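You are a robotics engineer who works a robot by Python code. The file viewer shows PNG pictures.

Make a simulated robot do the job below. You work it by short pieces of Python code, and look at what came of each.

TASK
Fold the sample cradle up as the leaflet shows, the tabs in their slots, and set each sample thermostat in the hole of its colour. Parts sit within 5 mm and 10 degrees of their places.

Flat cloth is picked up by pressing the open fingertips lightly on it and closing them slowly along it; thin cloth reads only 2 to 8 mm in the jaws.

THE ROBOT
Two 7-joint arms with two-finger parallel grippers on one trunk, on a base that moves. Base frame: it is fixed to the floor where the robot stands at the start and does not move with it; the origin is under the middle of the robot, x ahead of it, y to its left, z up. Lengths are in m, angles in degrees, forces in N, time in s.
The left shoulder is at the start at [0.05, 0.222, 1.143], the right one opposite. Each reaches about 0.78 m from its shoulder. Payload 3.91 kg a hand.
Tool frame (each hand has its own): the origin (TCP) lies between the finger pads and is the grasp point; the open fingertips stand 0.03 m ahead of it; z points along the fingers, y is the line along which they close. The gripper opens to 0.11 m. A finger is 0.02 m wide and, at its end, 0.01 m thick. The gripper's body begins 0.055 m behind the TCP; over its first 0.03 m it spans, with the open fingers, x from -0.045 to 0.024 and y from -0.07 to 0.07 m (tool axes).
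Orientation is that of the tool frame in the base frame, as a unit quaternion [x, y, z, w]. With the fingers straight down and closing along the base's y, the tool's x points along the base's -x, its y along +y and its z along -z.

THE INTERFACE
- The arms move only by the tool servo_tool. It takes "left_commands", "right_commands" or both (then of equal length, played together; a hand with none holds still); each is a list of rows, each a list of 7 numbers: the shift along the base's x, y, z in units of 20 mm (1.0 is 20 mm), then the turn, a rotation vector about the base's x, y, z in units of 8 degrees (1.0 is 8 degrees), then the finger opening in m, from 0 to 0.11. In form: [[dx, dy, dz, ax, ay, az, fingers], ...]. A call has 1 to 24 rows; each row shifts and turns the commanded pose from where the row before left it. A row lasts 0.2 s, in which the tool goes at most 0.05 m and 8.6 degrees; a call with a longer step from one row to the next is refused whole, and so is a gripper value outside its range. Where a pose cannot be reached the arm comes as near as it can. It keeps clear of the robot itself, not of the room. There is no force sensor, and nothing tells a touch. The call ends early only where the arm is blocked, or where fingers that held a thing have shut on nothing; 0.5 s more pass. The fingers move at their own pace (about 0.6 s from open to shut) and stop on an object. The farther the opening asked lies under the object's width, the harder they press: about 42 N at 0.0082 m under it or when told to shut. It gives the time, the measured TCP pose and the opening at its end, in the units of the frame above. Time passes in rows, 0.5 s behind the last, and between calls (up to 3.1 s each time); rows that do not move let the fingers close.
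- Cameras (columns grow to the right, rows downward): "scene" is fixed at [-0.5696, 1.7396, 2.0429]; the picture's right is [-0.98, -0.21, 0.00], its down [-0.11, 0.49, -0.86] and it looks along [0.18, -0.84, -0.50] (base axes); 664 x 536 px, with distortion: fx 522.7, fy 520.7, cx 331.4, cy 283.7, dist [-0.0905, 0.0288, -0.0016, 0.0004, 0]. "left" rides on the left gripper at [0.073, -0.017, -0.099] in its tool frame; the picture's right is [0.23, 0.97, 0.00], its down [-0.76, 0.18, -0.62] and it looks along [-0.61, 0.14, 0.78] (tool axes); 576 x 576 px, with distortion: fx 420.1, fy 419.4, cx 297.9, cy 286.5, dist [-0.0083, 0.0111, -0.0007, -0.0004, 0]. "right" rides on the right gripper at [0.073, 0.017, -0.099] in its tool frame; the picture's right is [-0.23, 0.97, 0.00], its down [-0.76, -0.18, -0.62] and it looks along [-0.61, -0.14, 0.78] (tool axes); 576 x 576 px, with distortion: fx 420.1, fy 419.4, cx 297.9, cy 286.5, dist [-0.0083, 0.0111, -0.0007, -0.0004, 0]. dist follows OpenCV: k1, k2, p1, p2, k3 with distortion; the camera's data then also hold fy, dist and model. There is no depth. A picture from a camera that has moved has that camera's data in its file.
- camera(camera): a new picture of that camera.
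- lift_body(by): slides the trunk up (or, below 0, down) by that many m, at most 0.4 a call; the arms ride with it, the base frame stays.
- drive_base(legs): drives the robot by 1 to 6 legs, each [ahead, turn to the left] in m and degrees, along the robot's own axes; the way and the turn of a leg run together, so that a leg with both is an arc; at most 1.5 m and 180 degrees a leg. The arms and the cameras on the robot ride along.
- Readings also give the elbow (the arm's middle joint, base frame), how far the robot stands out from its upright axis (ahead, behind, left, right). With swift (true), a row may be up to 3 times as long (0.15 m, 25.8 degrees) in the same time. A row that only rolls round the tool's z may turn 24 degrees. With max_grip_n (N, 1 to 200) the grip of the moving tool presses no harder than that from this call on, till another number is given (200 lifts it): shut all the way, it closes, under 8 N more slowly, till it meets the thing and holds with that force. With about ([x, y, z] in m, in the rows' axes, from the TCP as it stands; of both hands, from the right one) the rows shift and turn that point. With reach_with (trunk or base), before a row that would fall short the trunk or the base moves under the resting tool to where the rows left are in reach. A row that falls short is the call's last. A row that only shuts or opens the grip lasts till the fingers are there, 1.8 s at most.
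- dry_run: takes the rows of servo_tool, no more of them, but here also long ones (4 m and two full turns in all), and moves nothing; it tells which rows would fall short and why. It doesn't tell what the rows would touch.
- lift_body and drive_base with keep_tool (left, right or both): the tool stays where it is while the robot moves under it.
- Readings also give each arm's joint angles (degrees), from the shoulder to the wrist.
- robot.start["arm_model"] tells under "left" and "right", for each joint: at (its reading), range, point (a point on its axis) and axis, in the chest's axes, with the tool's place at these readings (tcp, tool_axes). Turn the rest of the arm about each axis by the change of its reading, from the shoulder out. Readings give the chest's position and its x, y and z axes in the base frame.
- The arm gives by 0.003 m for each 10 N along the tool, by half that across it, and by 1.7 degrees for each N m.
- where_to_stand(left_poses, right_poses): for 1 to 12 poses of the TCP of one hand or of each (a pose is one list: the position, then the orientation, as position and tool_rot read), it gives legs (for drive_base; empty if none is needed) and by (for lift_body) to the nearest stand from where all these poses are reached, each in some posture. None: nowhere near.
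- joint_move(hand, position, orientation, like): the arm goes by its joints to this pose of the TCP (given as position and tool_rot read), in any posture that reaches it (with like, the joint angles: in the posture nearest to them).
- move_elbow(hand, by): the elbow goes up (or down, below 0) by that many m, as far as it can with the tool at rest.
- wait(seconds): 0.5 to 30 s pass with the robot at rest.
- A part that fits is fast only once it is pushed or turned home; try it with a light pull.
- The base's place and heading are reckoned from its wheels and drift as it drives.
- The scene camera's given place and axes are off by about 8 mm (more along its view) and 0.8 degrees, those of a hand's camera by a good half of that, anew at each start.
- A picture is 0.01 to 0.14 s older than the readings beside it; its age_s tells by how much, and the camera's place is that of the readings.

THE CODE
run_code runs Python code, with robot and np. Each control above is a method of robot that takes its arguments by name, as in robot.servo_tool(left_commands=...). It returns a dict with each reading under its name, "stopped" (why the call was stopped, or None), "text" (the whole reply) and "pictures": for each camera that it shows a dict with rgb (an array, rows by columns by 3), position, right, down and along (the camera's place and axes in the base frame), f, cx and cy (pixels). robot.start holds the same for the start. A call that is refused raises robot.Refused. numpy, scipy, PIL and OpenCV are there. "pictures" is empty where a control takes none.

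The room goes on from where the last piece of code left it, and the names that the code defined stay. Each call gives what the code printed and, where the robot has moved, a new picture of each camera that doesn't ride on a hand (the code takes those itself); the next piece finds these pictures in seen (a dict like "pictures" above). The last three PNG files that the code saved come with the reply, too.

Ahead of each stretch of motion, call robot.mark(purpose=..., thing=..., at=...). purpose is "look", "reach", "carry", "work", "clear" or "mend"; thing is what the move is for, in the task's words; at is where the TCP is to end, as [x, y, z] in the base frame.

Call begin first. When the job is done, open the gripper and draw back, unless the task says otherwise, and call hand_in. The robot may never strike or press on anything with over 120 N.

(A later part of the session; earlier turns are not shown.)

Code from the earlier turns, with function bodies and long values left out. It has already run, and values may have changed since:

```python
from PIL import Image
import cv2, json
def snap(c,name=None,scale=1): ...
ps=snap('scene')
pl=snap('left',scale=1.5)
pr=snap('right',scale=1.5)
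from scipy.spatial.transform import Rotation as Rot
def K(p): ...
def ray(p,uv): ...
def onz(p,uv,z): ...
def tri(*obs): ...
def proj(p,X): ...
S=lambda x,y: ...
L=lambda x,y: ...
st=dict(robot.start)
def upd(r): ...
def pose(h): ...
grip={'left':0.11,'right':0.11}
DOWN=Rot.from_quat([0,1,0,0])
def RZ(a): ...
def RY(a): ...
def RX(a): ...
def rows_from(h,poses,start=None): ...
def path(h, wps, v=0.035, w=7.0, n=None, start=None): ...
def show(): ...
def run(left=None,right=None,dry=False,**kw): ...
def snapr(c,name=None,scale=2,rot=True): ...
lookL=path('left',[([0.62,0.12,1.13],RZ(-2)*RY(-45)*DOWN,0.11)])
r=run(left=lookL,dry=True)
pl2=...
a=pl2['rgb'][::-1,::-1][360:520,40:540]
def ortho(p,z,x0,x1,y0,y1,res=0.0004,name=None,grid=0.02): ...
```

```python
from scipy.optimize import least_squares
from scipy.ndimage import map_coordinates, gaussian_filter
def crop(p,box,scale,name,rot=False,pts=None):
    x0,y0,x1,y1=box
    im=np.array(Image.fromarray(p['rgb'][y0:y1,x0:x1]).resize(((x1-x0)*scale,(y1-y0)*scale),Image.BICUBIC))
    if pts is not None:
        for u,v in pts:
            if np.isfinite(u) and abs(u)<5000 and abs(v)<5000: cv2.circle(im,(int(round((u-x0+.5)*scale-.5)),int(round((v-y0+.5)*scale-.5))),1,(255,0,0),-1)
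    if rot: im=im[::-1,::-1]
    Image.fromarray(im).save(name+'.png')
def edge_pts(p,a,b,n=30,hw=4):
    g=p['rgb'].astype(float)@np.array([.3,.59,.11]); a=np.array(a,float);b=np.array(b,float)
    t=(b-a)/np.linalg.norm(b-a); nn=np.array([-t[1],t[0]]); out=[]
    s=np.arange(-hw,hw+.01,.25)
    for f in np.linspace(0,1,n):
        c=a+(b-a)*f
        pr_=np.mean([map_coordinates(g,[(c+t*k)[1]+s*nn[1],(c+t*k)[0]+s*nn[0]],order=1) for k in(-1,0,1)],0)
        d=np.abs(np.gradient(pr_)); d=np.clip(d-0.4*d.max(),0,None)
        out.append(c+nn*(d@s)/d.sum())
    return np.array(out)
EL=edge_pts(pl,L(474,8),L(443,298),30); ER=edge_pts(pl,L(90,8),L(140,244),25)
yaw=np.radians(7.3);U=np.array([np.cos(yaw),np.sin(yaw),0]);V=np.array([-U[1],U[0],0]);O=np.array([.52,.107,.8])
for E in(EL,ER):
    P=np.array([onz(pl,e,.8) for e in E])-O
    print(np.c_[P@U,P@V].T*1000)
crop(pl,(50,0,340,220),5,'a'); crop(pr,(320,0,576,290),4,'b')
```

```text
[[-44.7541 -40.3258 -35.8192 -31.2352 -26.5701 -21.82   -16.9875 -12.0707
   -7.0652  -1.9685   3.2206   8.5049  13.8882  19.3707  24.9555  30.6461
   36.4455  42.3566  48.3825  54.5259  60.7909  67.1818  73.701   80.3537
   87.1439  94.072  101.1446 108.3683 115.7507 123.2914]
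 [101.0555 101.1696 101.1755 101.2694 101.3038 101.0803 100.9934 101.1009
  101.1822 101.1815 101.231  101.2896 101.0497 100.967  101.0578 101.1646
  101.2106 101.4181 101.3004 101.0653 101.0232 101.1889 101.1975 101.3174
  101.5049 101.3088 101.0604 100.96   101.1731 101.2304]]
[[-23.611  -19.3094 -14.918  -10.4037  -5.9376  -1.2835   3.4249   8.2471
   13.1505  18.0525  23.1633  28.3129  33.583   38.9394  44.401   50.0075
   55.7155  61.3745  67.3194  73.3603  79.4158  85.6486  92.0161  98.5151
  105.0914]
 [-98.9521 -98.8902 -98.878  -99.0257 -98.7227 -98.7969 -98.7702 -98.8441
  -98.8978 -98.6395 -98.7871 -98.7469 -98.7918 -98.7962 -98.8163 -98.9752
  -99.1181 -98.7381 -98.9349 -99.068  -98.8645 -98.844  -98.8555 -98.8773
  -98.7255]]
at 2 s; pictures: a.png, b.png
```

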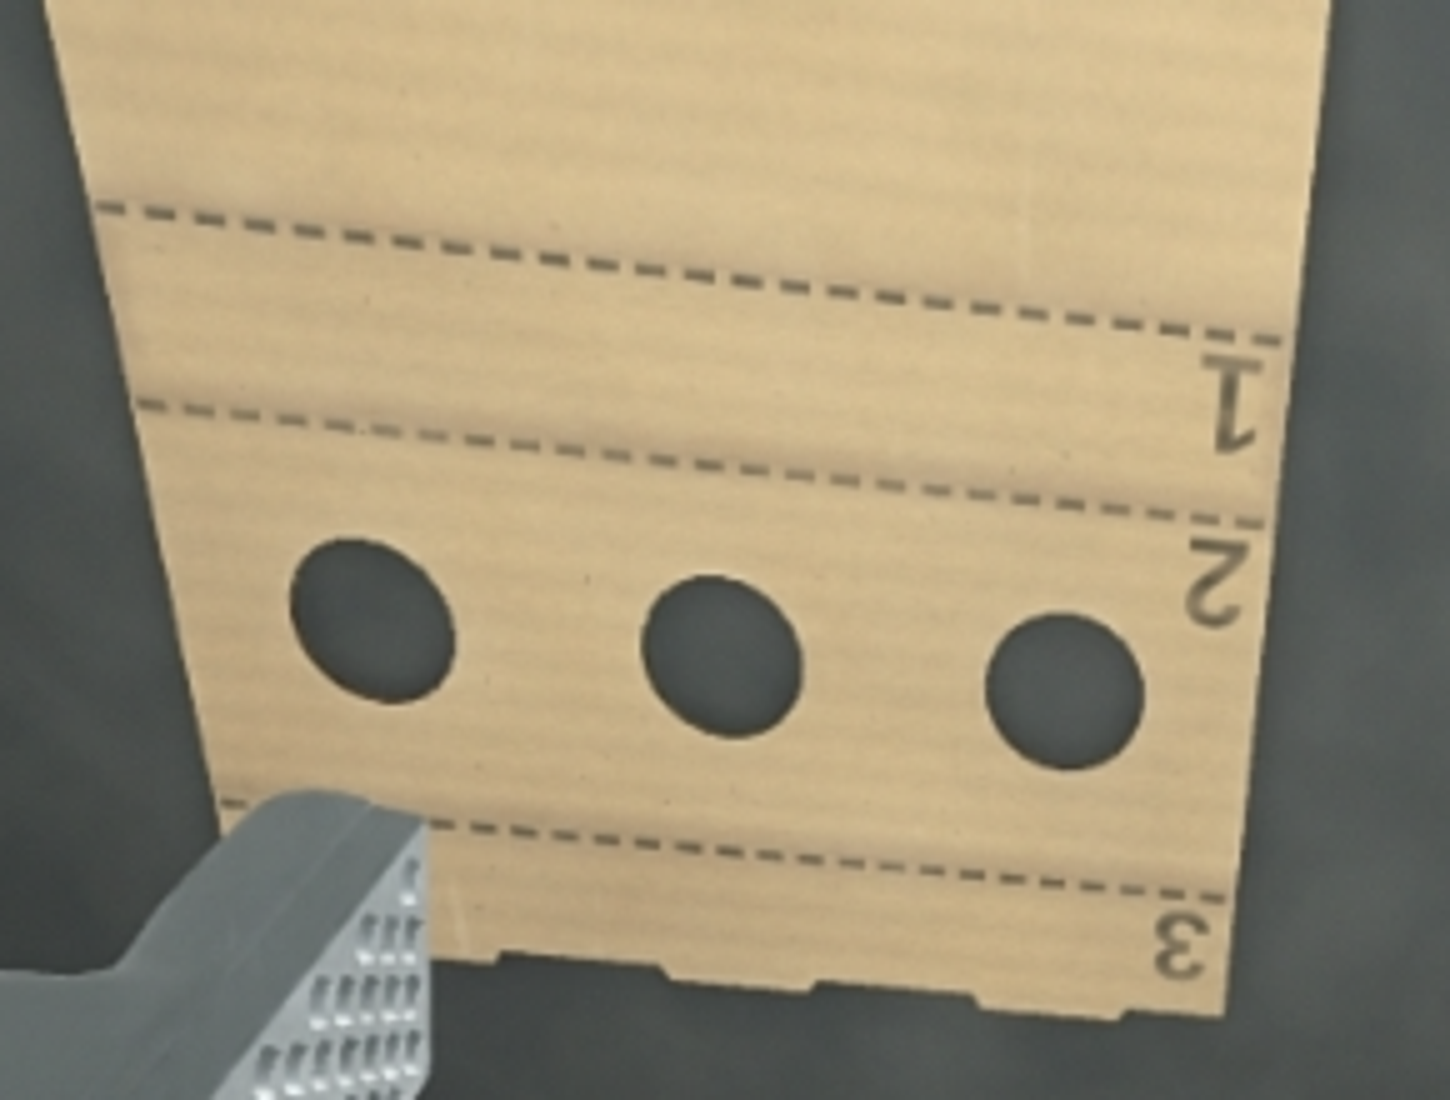

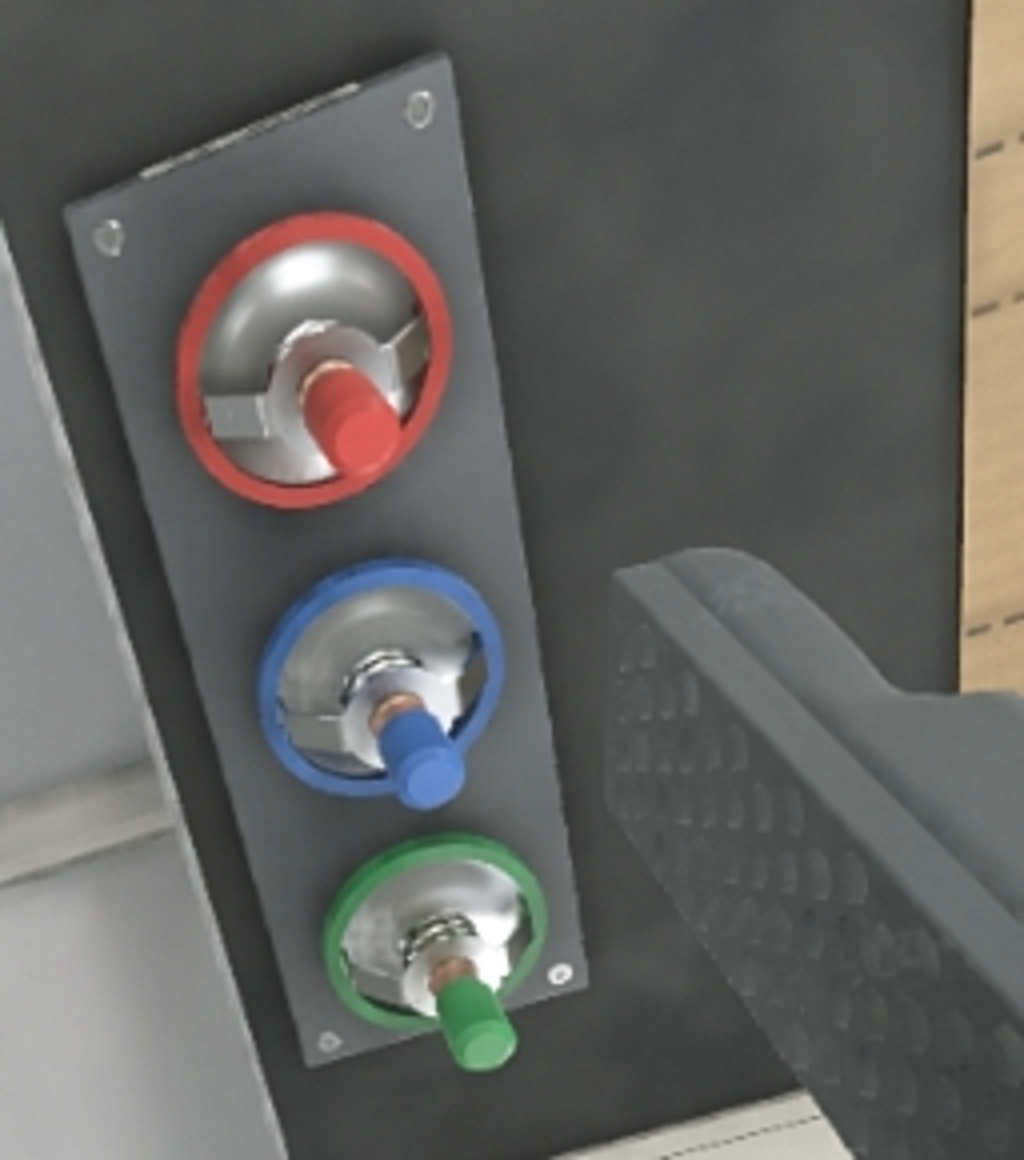

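```python
A5=lambda x,y:((x+.5)/5-.5+50,(y+.5)/5-.5)
B4=lambda x,y:((x+.5)/4-.5+320,(y+.5)/4-.5)
for a,b in [((111,207),(990,151)),((151,405),(987,310)),((235,804),(978,632))]:
    print(tri((pl,A5(*a)),(pr,B4(*b))))
def setframe(o,y):
    global O,U,V,CF
    O=np.array(o,float);U=np.array([np.cos(np.radians(y)),np.sin(np.radians(y)),0]);V=np.array([-U[1],U[0],0]);CF=RZ(y)
def W(u,v,h): return O+U*u+V*v+np.array([0,0,h])
def C(P): return CF.inv().apply(np.array(P)-O)
def axes(z,x):
    z=np.array(z,float);z/=np.linalg.norm(z);x=np.array(x,float);x=x-z*(x@z);x/=np.linalg.norm(x)
    return CF*Rot.from_matrix(np.c_[x,np.cross(z,x),z])
sv=lambda a:np.array([np.cos(np.radians(a)),0,np.sin(np.radians(a))])
nv=lambda a:sv(a+90)
def at(pc,R,tp=(0,0,.03)): return W(*pc)-R.apply(tp)
def liftpose(t,far=True,v=.032,dn=0):
    R=axes(-nv(t),sv(t) if far else -sv(t)); return at(.065*sv(t)+dn*nv(t)+[0,v,0],R),R
def edgepose(t1,t2,beta=0,v=.05,back=0):
    f=t1+t2; b=np.radians(beta)
    R=axes(-np.cos(b)*sv(f)+np.sin(b)*np.array([0,-1,0]),[0,-1,0])
    return at(.03*sv(t1)+(.077+back)*sv(f)+[0,v,0],R),R
def holdR(e=45,az=20):
    e=np.radians(e);az=np.radians(az)
    return axes([np.cos(e)*np.sin(az),np.cos(e)*np.cos(az),-np.sin(e)],[0,0,1])
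def dry(h,P):
    r=robot.dry_run(**{h+'_commands':rows_from(h,[(p[0],p[1],.05) for p in P])}); print(h,r['text'])
for d in (0,.05,.09,.13):
  setframe([.52-d,.107,.8],7.3); print('--',d)
  for far in (True,False):
    P=[(W(.03,.03,.2),axes([0,0,-1],[0,-1,0] if far else [-1,0,0]))]+[liftpose(0,far,dn=.05)]+[liftpose(t,far) for t in((0,20,40,60,75,90) if far else (0,10,20,30,45,60))]
    P+=[liftpose(90 if far else 60,far,dn=.03),edgepose(110,10,back=.06),edgepose(80,0,back=.04),edgepose(80,0),edgepose(105,0),edgepose(90,40),edgepose(80,70),edgepose(80,85)]
    dry('left',P)
  R=holdR();R2=axes(nv(165),[-1,0,0]);R3=axes([0,0,-1],[-1,0,0])
  dry('right',[(at([-.06,-.085,.06],R),R),(at([-.06,-.085,.01],R),R),(at([-.06,-.14,.1],R),R),(at([-.03,-.032,.1],R2),R2),(at([-.03,-.032,.03],R2),R2),(at([-.035,-.032,.02],R3),R3),(at([.12,-.225,.05],R3),R3),(at([-.035,.064,.06],R3),R3)])
```

```text
(array([0.5278, 0.0151, 0.8048]), [0.0035, 0.0035])
(array([0.5573, 0.0191, 0.8054]), [0.0033, 0.0033])
(array([0.6282, 0.0285, 0.8052]), [0.0026, 0.0026])
-- 0
left left hand would fall short: row 7, 8, 9, 10, 16 (row 7: joint 3, 5 at its end (1 is at the shoulder); short by 0.012 m and 11.0 degrees; another posture of the arm reaches the last pose; with reach_with the robot looks for a place from which the rows are in reach)
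left left hand would fall short: row 16 (row 16: joint 3, 5 at its end (1 is at the shoulder); short by 0.024 m and 13.0 degrees; another posture of the arm reaches the last pose; with reach_with the robot looks for a place from which the rows are in reach)
right right hand would fall short: row 5, 7, 8 (row 5: joint 2 at its end (1 is at the shoulder); short by 0.025 m and 0.0 degrees; no clear posture reaches the last pose from here; it does with the base 0.1 m ahead and 0.0 to the left; it does with the tool turned by [12.0, -9.0, 0.0] degrees about the base axes; with reach_with the robot looks for a place from which the rows are in reach)
-- 0.05
left left hand would fall short: row 7, 8, 9, 10, 16 (row 7: joint 3, 5 at its end (1 is at the shoulder); short by 0.014 m and 12.0 degrees; another posture of the arm reaches the last pose; with reach_with the robot looks for a place from which the rows are in reach)
left left hand would fall short: row 16 (row 16: joint 3, 5 at its end (1 is at the shoulder); short by 0.025 m and 14.0 degrees; another posture of the arm reaches the last pose; with reach_with the robot looks for a place from which the rows are in reach)
right every row is in reach
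-- 0.09
left left hand would fall short: row 7, 8, 9, 10, 11, 15, 16 (row 7: joint 3, 5 at its end (1 is at the shoulder); short by 0.015 m and 13.0 degrees; no clear posture reaches the last pose from here; it does with the base -0.1 m ahead and 0.0 to the left; it does with the tool turned by [-4.0, 0.0, -14.0] degrees about the base axes; with reach_with the robot looks for a place from which the rows are in reach)
left left hand would fall short: row 10, 15, 16 (row 10: joint 4 at its end (1 is at the shoulder); short by 0.026 m and 20.0 degrees; no clear posture reaches the last pose from here; it does with the base -0.1 m ahead and 0.0 to the left; it does with the tool turned by [-4.0, 0.0, -14.0] degrees about the base axes; with reach_with the robot looks for a place from which the rows are in reach)
right every row is in reach
-- 0.13
left left hand would fall short: row 7, 8, 9, 10, 11, 12, 13, 14, 15, 16 (row 7: joint 3, 5 at its end (1 is at the shoulder); short by 0.016 m and 14.0 degrees; no clear posture reaches the last pose from here; it does with the base -0.1 m ahead and 0.0 to the left; it does with the tool turned by [-8.0, -1.0, -29.0] degrees about the base axes; with reach_with the robot looks for a place from which the rows are in reach)
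left left hand would fall short: row 10, 11, 14, 15, 16 (row 10: joint 4 at its end (1 is at the shoulder); short by 0.079 m and 63.0 degrees; no clear posture reaches the last pose from here; it does with the base -0.1 m ahead and 0.0 to the left; it does with the tool turned by [-8.0, -1.0, -29.0] degrees about the base axes; with reach_with the robot looks for a place from which the rows are in reach)
right every row is in reach
at 2 s; pictures: scene
```

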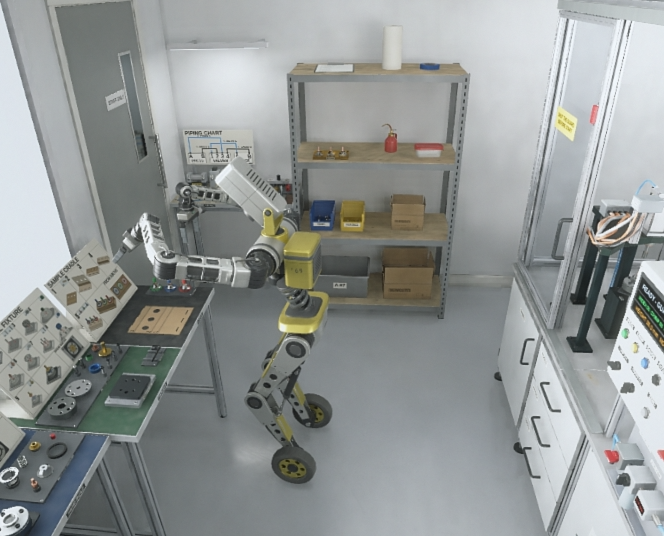

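```python
AM=robot.start['arm_model']
def fk(h,q,chest=(0,0,1.143)):
    m=AM[h];T=np.eye(4);pts=[]
    for i in range(7):
        p=np.array(m['point'][i]);a=np.array(m['axis'][i]);a/=np.linalg.norm(a)
        pts.append(T[:3,:3]@p+T[:3,3]+chest)
        R=Rot.from_rotvec(a*np.radians(q[i]-m['at'][i])).as_matrix();M=np.eye(4);M[:3,:3]=R;M[:3,3]=p-R@p;T=T@M
    return T[:3,:3]@m['tcp']+T[:3,3]+chest,Rot.from_matrix(T[:3,:3]@np.array(m['tool_axes']).T),np.array(pts)
print(fk('left',st['left_joint angles'])[0],fk('left',st['left_joint angles'])[1].as_quat())
def ik(h,p,R,q0,chest=(0,0,1.143)):
    rg=np.array(AM[h]['range']);q0=np.clip(q0,rg[:,0]+.1,rg[:,1]-.1)
    def f(q):
        a,b,_=fk(h,q,chest);return np.r_[(a-p)*1000,(b*R.inv()).as_rotvec(degrees=True)*3,(q-q0)*.01,((q-rg.mean(1))/(rg[:,1]-rg[:,0])*2)**5*.3]
    s=least_squares(f,q0,bounds=(rg[:,0],rg[:,1]),max_nfev=40);return s.x,np.linalg.norm(s.fun[:6])
setframe([.52-.05,.107,.8],7.3)
q=np.array(st['left_joint angles'])
far=True
P=[(W(.03,.03,.2),axes([0,0,-1],[0,-1,0]))]+[liftpose(0,far,dn=.05)]+[liftpose(t,far) for t in(0,20,40,50,60,65,70)]+[liftpose(70,far,dn=.03),edgepose(100,10,back=.06),edgepose(80,0,back=.04),edgepose(80,0),edgepose(105,0),edgepose(90,40),edgepose(80,70),edgepose(80,80),edgepose(80,90)]
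for p,R in P:
    q,e=ik('left',p,R,q);print(q.round(0),round(e,1),fk('left',q)[2][3])
import io,contextlib
def dryq(h,P):
    r=robot.dry_run(**{h+'_commands':rows_from(h,[(p[0],p[1],.05) for p in P])}); return r['text'][:150]
for d in (0,.05,.08):
  setframe([.52-d,.107,.8],7.3)
  for b in (0,15,30,45):
    P=[edgepose(80,0,b,back=.04)]+[edgepose(*t,b) for t in((80,0),(105,0),(90,40),(80,60),(80,70),(80,75),(80,80),(80,85),(80,90),(80,100))]
    print(d,b,dryq('left',P))
```

```text
[0.6234 0.1217 1.1295] [ 0.0146  0.9234 -0.0069  0.3836]
[100.  32. -96.  86. -82.  90. -29.] 0.0 [0.3101 0.3615 1.1864]
[  88.   27. -101.   74.  -88.   78.   54.] 0.0 [0.3239 0.3396 1.13  ]
[  83.   25. -103.   70.  -91.   73.   53.] 0.0 [0.3248 0.3314 1.1042]
[  84.   34. -104.   95. -117.   68.   76.] 0.0 [0.3062 0.3718 1.1126]
[  85.   37. -110.  111. -145.   71.   99.] 0.0 [0.2979 0.3854 1.1136]
[  88.   35. -119.  117. -159.   76.  113.] 0.0 [0.3042 0.377  1.123 ]
[ 100.   21. -141.  119. -164.   81.  138.] 0.0 [0.3312 0.316  1.1759]
[ 102.   13. -147.  120. -164.   86.  147.] 2.5 [0.3394 0.2809 1.185 ]
[  99.   11. -147.  119. -164.   93.  149.] 9.1 [0.3433 0.267  1.1736]
[ 100.   10. -147.  125. -164.   99.  151.] 6.0 [0.3437 0.2627 1.1755]
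[ 133.   33. -133.  126.  -91.   57.    3.] 0.1 [0.2464 0.3739 1.3085]
[ 110.   27. -119.   78.  -60.   82.  -41.] 0.0 [0.3096 0.3436 1.2258]
[ 105.   28. -119.   80.  -64.   78.  -39.] 0.0 [0.3134 0.3475 1.2054]
[ 115.   37. -125.  117.  -97.   63.   -3.] 0.0 [0.2794 0.3881 1.2369]
[ 106.   36. -128.  136. -141.   78.   31.] 0.0 [0.2947 0.3833 1.1989]
[ 100.   16. -145.  137. -164.   99.   59.] 0.0 [0.3374 0.2953 1.1754]
[  92.    8. -147.  132. -164.  112.   65.] 12.9 [0.3465 0.2539 1.1353]
[  87.    6. -147.  126. -164.  115.   65.] 34.2 [0.3462 0.2411 1.113 ]
0 0 left hand would fall short: row 7, 8, 9, 10, 11 (row 7: joint 3, 5 at its end (1 is at the shoulder); short by 0.005 m and 3.0 degrees; another postur
0 15 left hand would fall short: row 5, 6, 7, 8, 9, 10, 11 (row 5: joint 5 at its end (1 is at the shoulder); short by 0.004 m and 2.0 degrees; another pos
0 30 every row is in reach
0 45 every row is in reach
0.05 0 left hand would fall short: row 7, 8, 9, 10, 11 (row 7: joint 3, 5 at its end (1 is at the shoulder); short by 0.006 m and 3.0 degrees; another postur
0.05 15 left hand would fall short: row 5, 6, 7, 8, 9, 10, 11 (row 5: joint 5 at its end (1 is at the shoulder); short by 0.008 m and 5.0 degrees; another pos
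0.05 30 every row is in reach
0.05 45 every row is in reach
0.08 0 left hand would fall short: row 7, 8, 9, 10, 11 (row 7: joint 3, 5 at its end (1 is at the shoulder); short by 0.006 m and 3.0 degrees; no clear postu
0.08 15 left hand would fall short: row 4, 5, 6, 7, 8, 9, 10, 11 (row 4: joint 4 at its end (1 is at the shoulder); short by 0.004 m and 3.0 degrees; another 
0.08 30 every row is in reach
0.08 45 every row is in reach
at 2 s; pictures: scene
```

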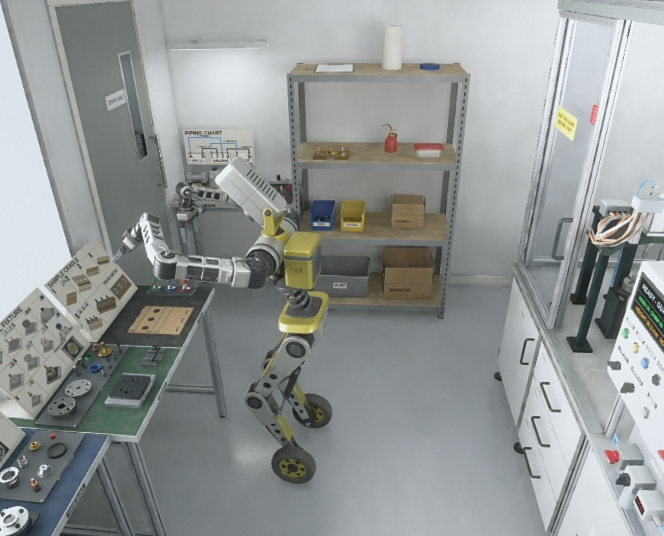

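```python
for ring,cap in [((315,360),(365,441)),((383,680),(432,780)),((437,934),(486,1047))]:
    c=onz(pr,B4(*ring),.823);o,d=ray(pr,B4(*cap));t=((c-o)[:2]@d[:2])/(d[:2]@d[:2]);print(c,o+t*d)
print(np.linalg.norm(onz(pr,B4(177,385),.823)-onz(pr,B4(452,335),.823)))
robot.mark(purpose='reach',thing='sample cradle',at=[0.683,0.121,1.131])
r=upd(robot.drive_base(legs=[[0.06,0]]));print(r['text'])
pr2=snapr('right');pl3=snapr('left')
```

```text
[ 0.5274 -0.1186  0.823 ] [ 0.5279 -0.1196  0.8748]
[ 0.5977 -0.1092  0.823 ] [ 0.5979 -0.11    0.8713]
[ 0.6673 -0.0999  0.823 ] [ 0.6675 -0.1005  0.871 ]
0.05388280085765823
time: 3.2
left_position: [0.6824, 0.1221, 1.1291]
left_tool_rot: [0.015, 0.923, -0.008, 0.383]
left_grip_width: 0.1097
left_joint angles: [105.7, 28.8, -90.4, 83.0, -113.7, 71.7, -123.4]
left_elbow: [0.3686, 0.3471, 1.2185]
right_position: [0.5607, -0.1924, 1.0818]
right_tool_rot: [-0.001, 1.0, -0.001, 0.0]
right_grip_width: 0.1101
right_joint angles: [94.2, 35.1, -71.5, 81.7, -89.5, 111.2, -132.8]
right_elbow: [0.3642, -0.3756, 1.1675]
trunk travel left (down, up): [-0.385, 0.098]
robot x, y, heading: [0.0576, 0.0018, -0.1]
stands out: [0.654, 0.293, 0.41, 0.449]
chest position: [0.059, -0.0005, 1.1426]
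chest axes: [[1.0, 0.0011, -0.0004], [-0.0011, 1.0, 0.0], [0.0004, 0.0, 1.0]]
at 3 s; pictures: scene, right.png, left.png
```

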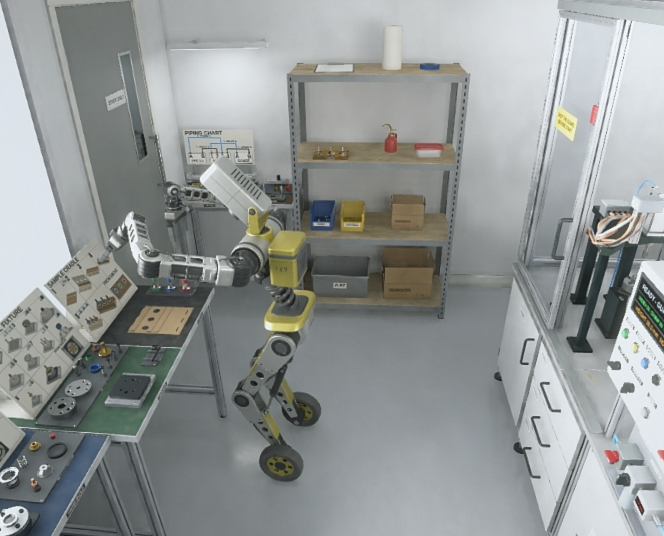

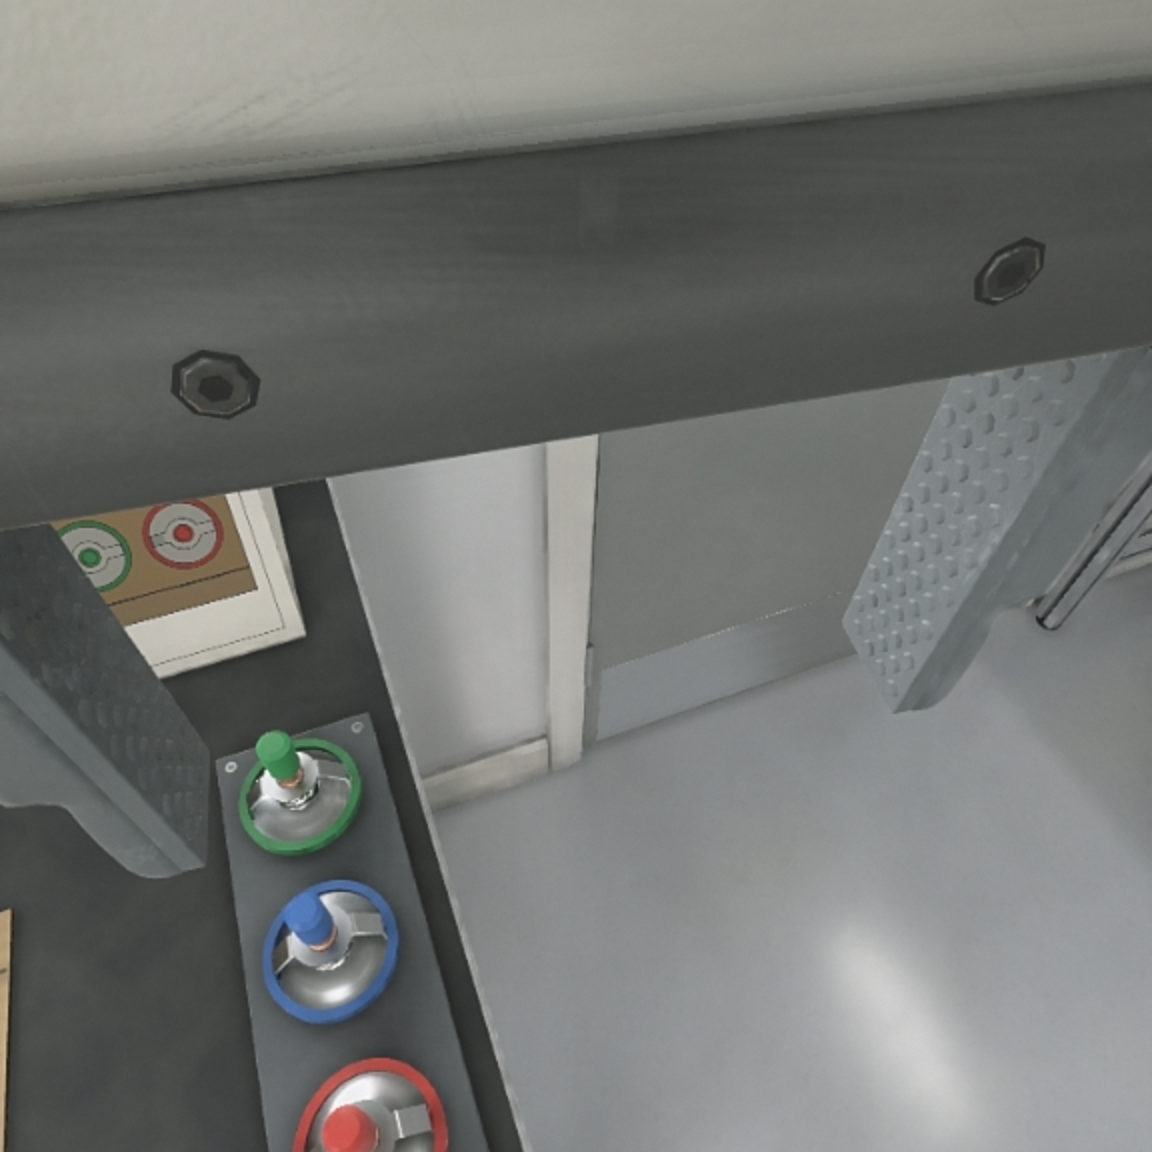

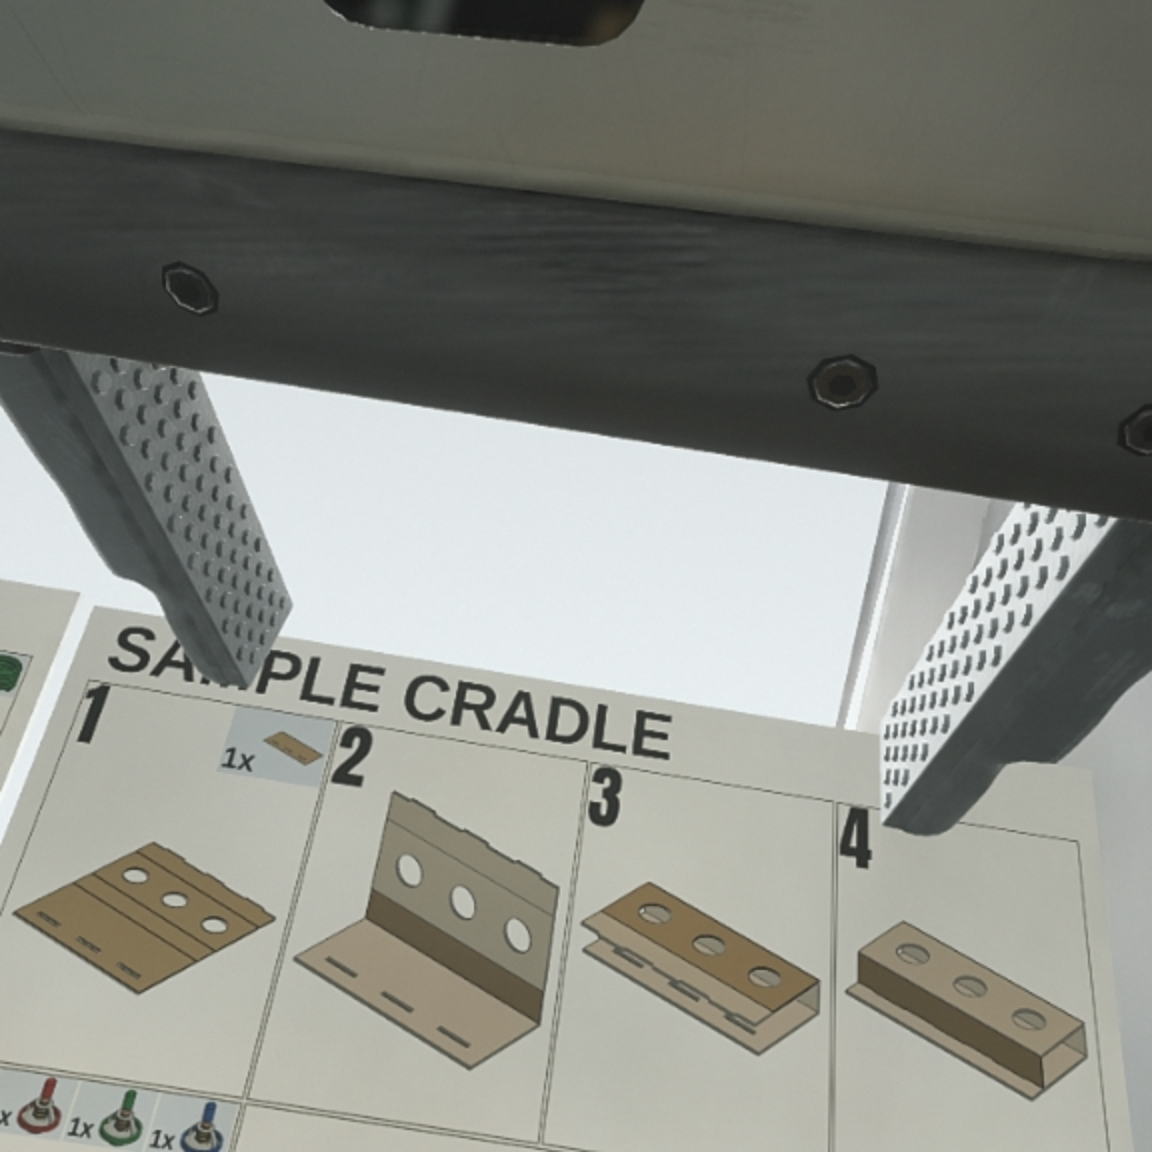

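```python
setframe([.5215,.109,.802],7.3)
RA=holdR(45,20); tpA=(-.01,0,.03)
PA=[(at([-.07,-.10,.12],RA,tpA),RA,.04),(at([-.062,-.082,.05],RA,tpA),RA,.03,.025)]
pB,RB=liftpose(0,False,dn=.06)
PL=path('left',[(pB,RB,.054)],n=14);PR=path('right',PA,w=8)
print(len(PL),len(PR))
r=run(left=PL,right=PR,dry=True)
if 'every row' in r['text']:
    robot.mark(purpose='reach',thing='sample cradle',at=list(map(float,pB)))
    run(left=PL,right=PR)
    print(PL[-1][0],PL[-1][1].as_quat(),PR[-1][0],PR[-1][1].as_quat())
    cmd={'left':PL[-1][:2],'right':PR[-1][:2]}
    pl4=snapr('left');pr4=snapr('right');pl4['tool']=pose('left');pr4['tool']=pose('right')
```

```text
14 17
every row is in reach
left [0.582, 0.1466, 0.8941] [-0.064, 0.998, -0.001, 0.002] 0.0539 [85.7, 28.7, -94.8, 77.2, -92.3, 82.4, -123.9] elbow [0.3783, 0.349, 1.1221]
right [0.4655, 0.006, 0.88] [0.72, 0.578, 0.3, -0.241] 0.03 [64.6, 38.8, -85.5, 110.9, -106.7, 41.4, -8.2] elbow [0.3319, -0.3927, 1.0424]
t 7.2 chest [0.0589, -0.0005, 1.143] base [0.058, 0.0018, -0.1]
[0.5819 0.149  0.892 ] [-0.0637  0.998  -0.     -0.    ] [0.4673 0.006  0.8803] [ 0.7215  0.577   0.2989 -0.239 ]
at 7 s; pictures: scene, left.png, right.png
```

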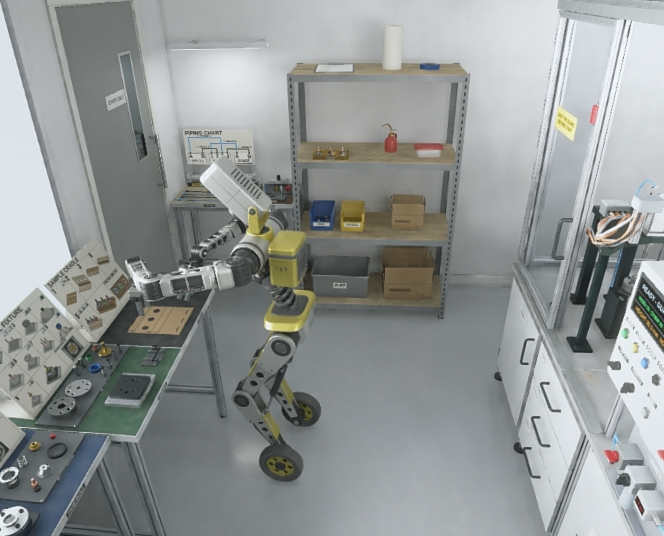

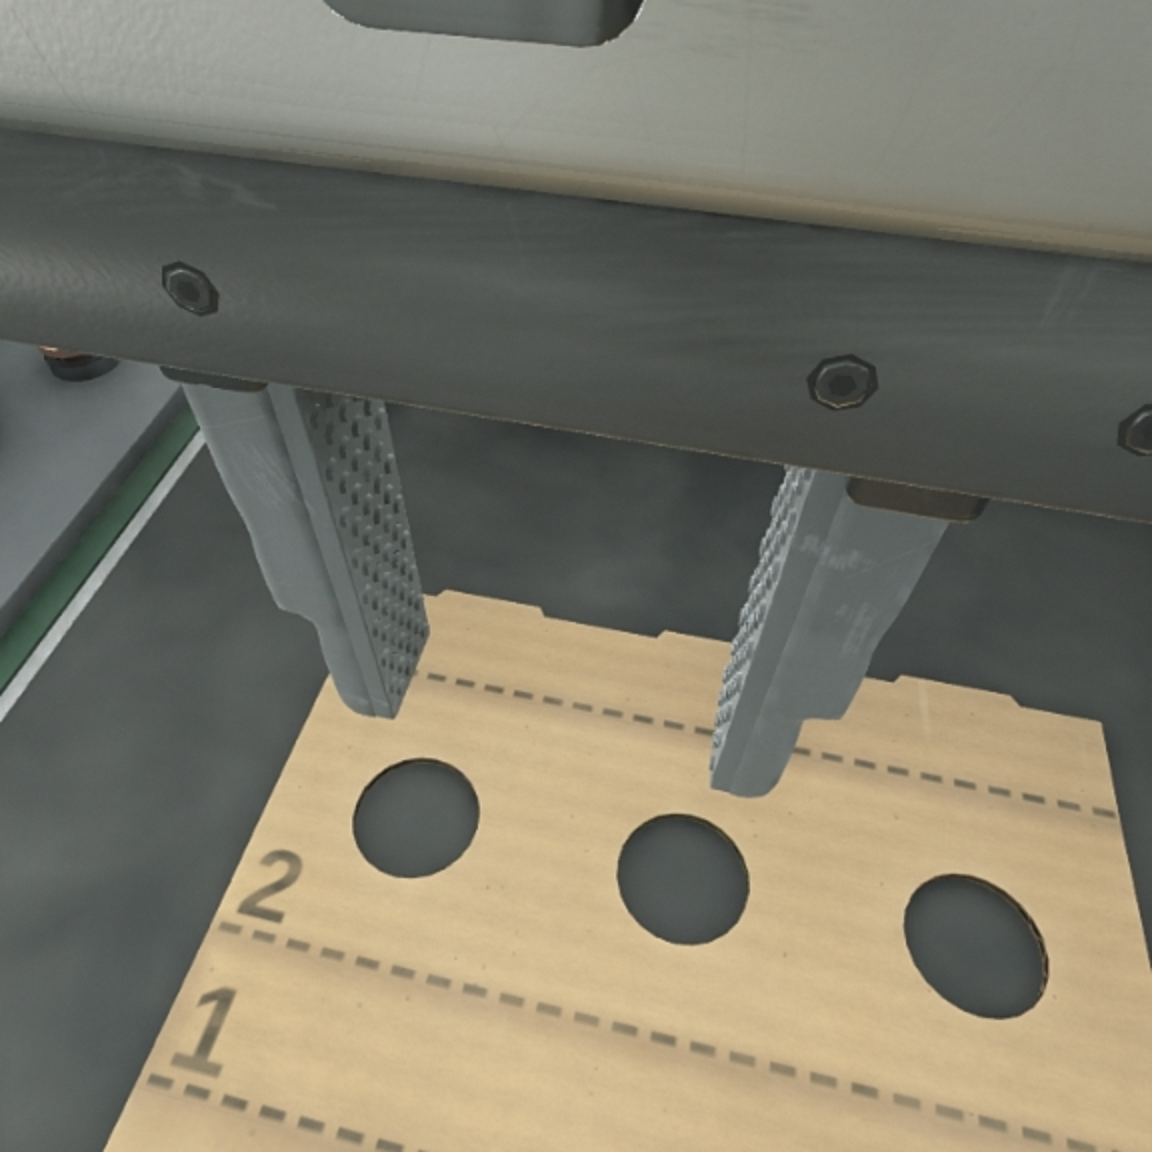

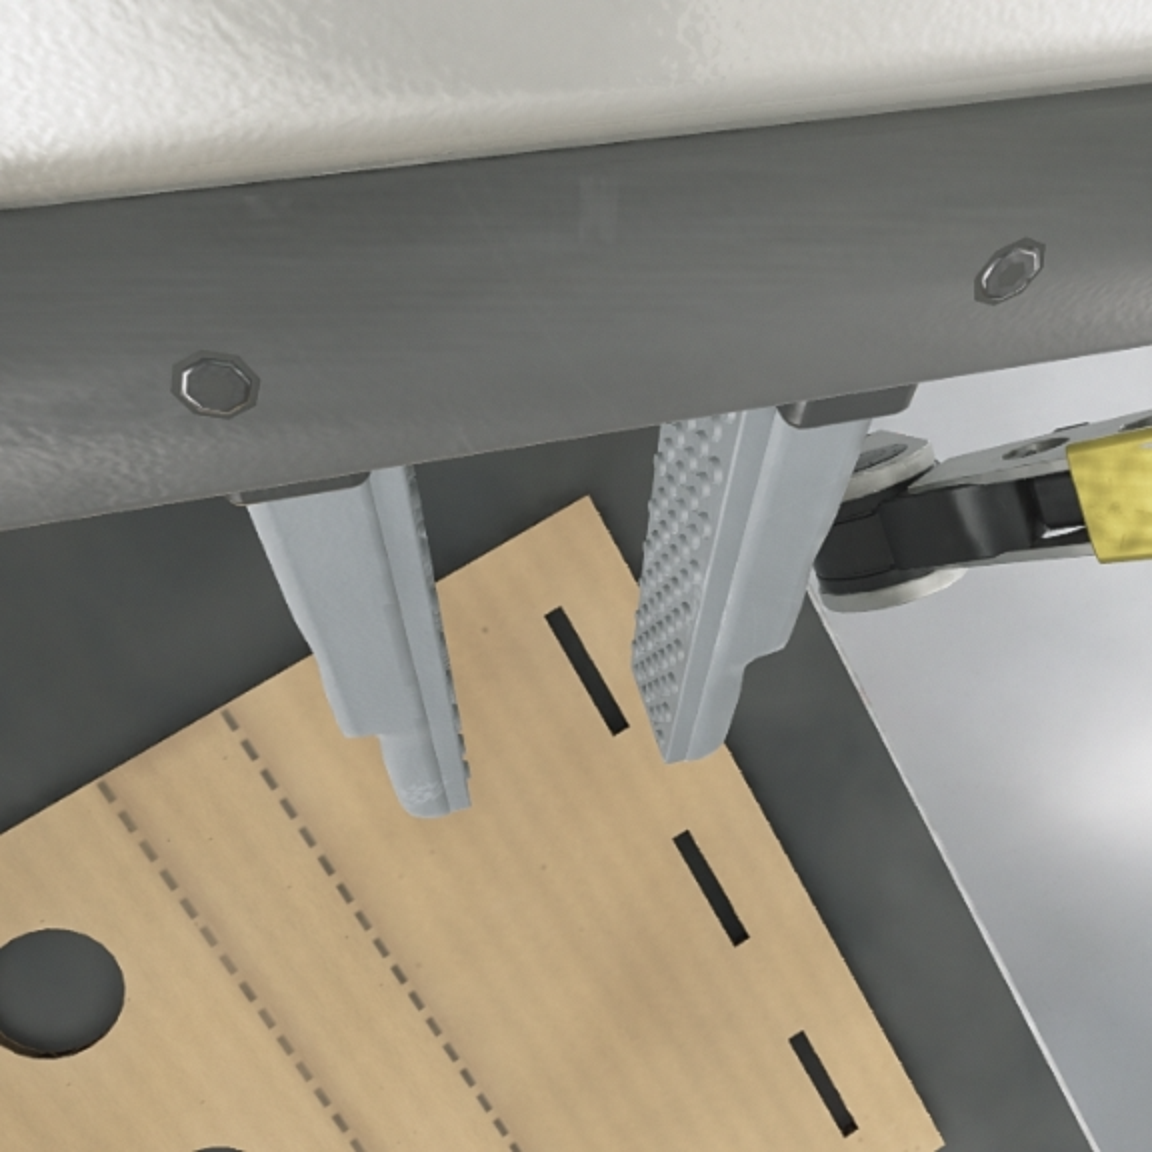

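```python
def orthoC(p,h,u0,u1,v0,v1,res=0.0002,name=None,grid=0.01):
    us=np.arange(u1,u0,-res); vs=np.arange(v1,v0,-res)
    X,Y=np.meshgrid(us,vs,indexing='ij'); P=O+np.outer(X.ravel(),U)+np.outer(Y.ravel(),V)+[0,0,h]
    uv=proj(p,P).reshape(len(us),len(vs),2).astype(np.float32)
    im=cv2.remap(p['rgb'],uv[...,0],uv[...,1],cv2.INTER_CUBIC)
    for x in np.arange(np.ceil(u0/grid)*grid,u1,grid):
        r=int(round((u1-x)/res)); cv2.line(im,(0,r),(12,r),(255,255,0),1); cv2.putText(im,'%d'%round(x*1e3),(14,r+4),0,0.4,(255,255,0),1)
    for y in np.arange(np.ceil(v0/grid)*grid,v1,grid):
        c=int(round((v1-y)/res)); cv2.line(im,(c,0),(c,12),(255,255,0),1); cv2.putText(im,'%d'%round(y*1e3),(c-12,24),0,0.4,(255,255,0),1)
    if name: Image.fromarray(im).save(name+'.png')
    return im
orthoC(pl4,0,-.11,.14,-.12,.12,name='a');orthoC(pr4,0,-.11,.14,-.12,.12,name='b')
crop(pl4,(40,55,140,150),10,'c')
```

```text
at 7 s; pictures: a.png, b.png, c.png
```

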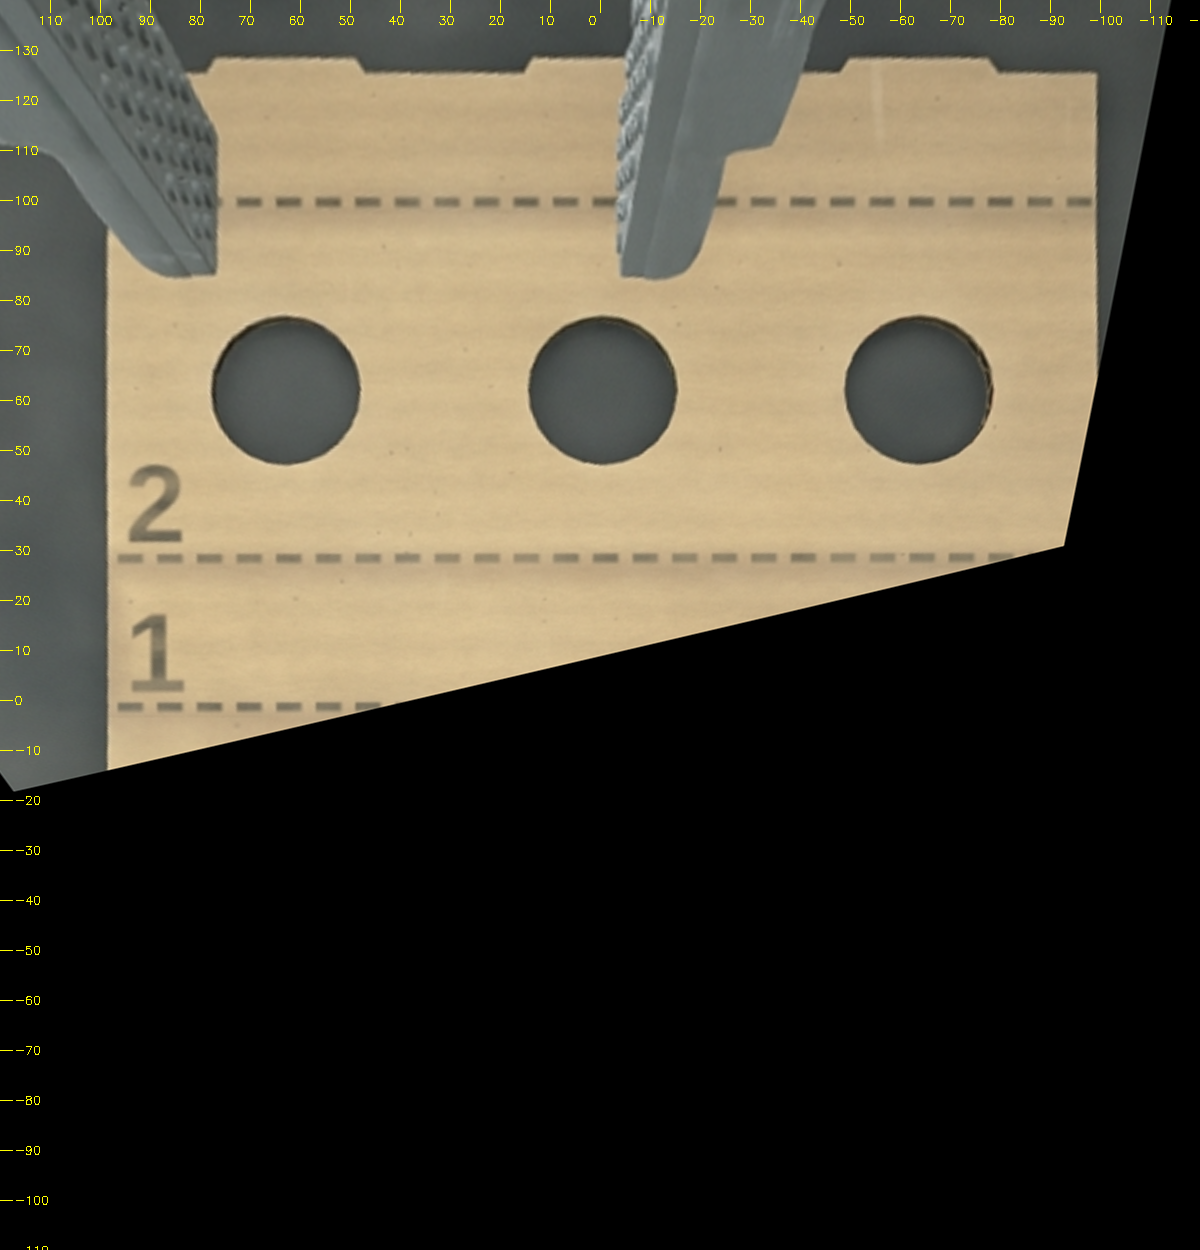

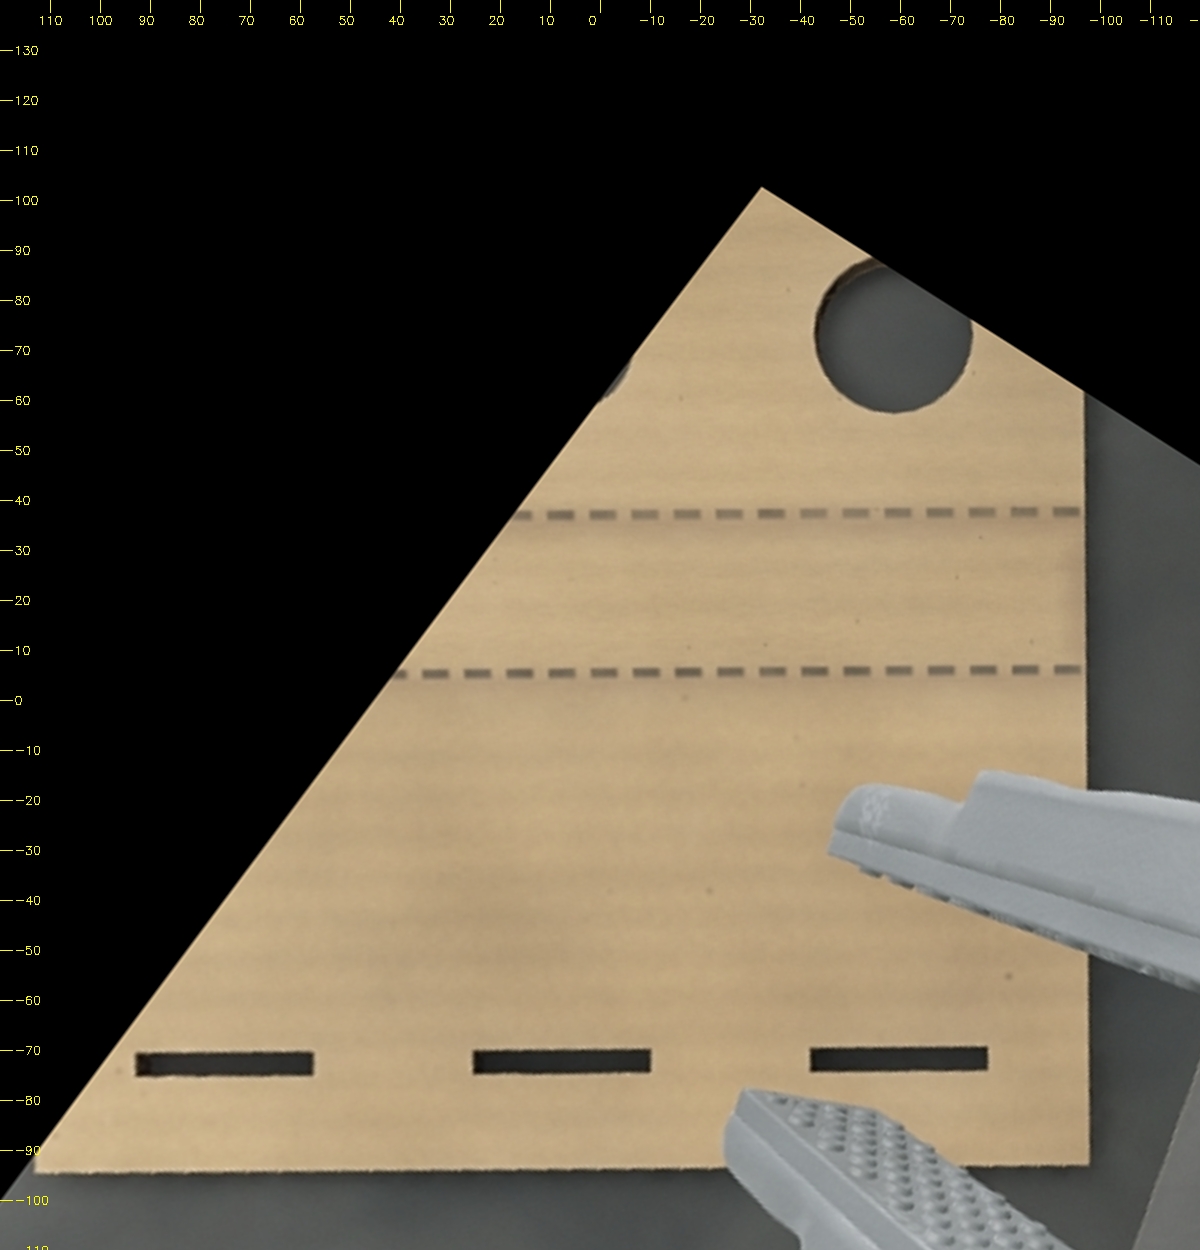

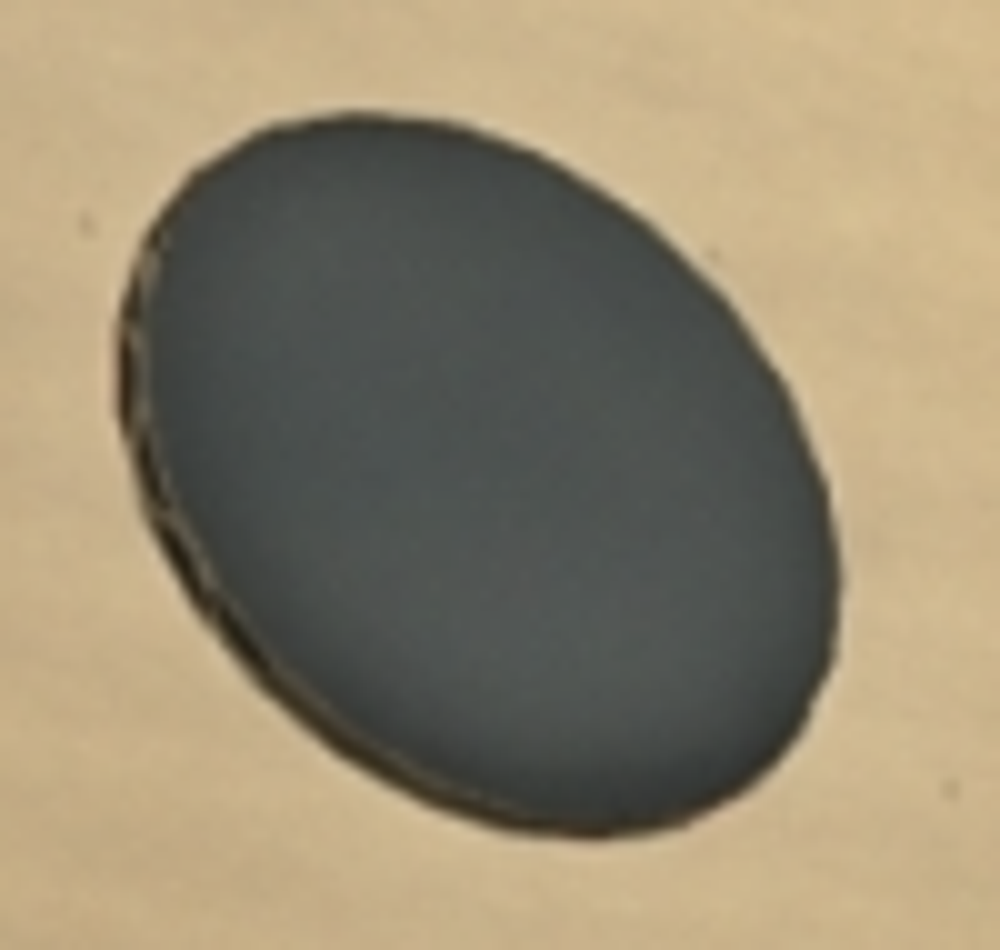

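```python
R2=lambda x,y:(575-((x+.5)/2-.5),575-((y+.5)/2-.5))
def tiles(items,name,hw=30,sc=8,cols=4):
    ims=[]
    for p,(x,y) in items:
        x=int(round(x));y=int(round(y));a=np.pad(p['rgb'],((hw,hw),(hw,hw),(0,0)))[y:y+2*hw,x:x+2*hw]
        im=np.array(Image.fromarray(a).resize((2*hw*sc,2*hw*sc),Image.BICUBIC))
        for k in range(2*hw):
            if (x-hw+k)%10==0: c=int((k+.5)*sc);cv2.line(im,(c,0),(c,2*hw*sc),(255,255,0),1);cv2.putText(im,str(x-hw+k),(c+2,12),0,.4,(255,0,0),1)
            if (y-hw+k)%10==0: c=int((k+.5)*sc);cv2.line(im,(0,c),(2*hw*sc,c),(255,255,0),1);cv2.putText(im,str(y-hw+k),(2,c-2),0,.4,(255,0,0),1)
        ims.append(im)
    while len(ims)%cols: ims.append(ims[0]*0)
    Image.fromarray(np.vstack([np.hstack(ims[i:i+cols]) for i in range(0,len(ims),cols)])).save(name+'.png')
tiles([(pl2,R2(268,645)),(pl,R2(885,775)),(pl4,R2(410,675)),(pl4,R2(715,745))],'a',hw=35,cols=2)
tiles([(pr2,R2(205,810)),(pr2,R2(870,668)),(pr4,R2(460,760)),(pr4,R2(650,715))],'b',hw=35,cols=2)
tiles([(pl4,R2(190,289)),(pl4,R2(842,381)),(pr2,R2(215,384)),(pr2,R2(1009,271))],'c',hw=30,cols=2)
```

```text
at 7 s; pictures: a.png, b.png, c.png
```

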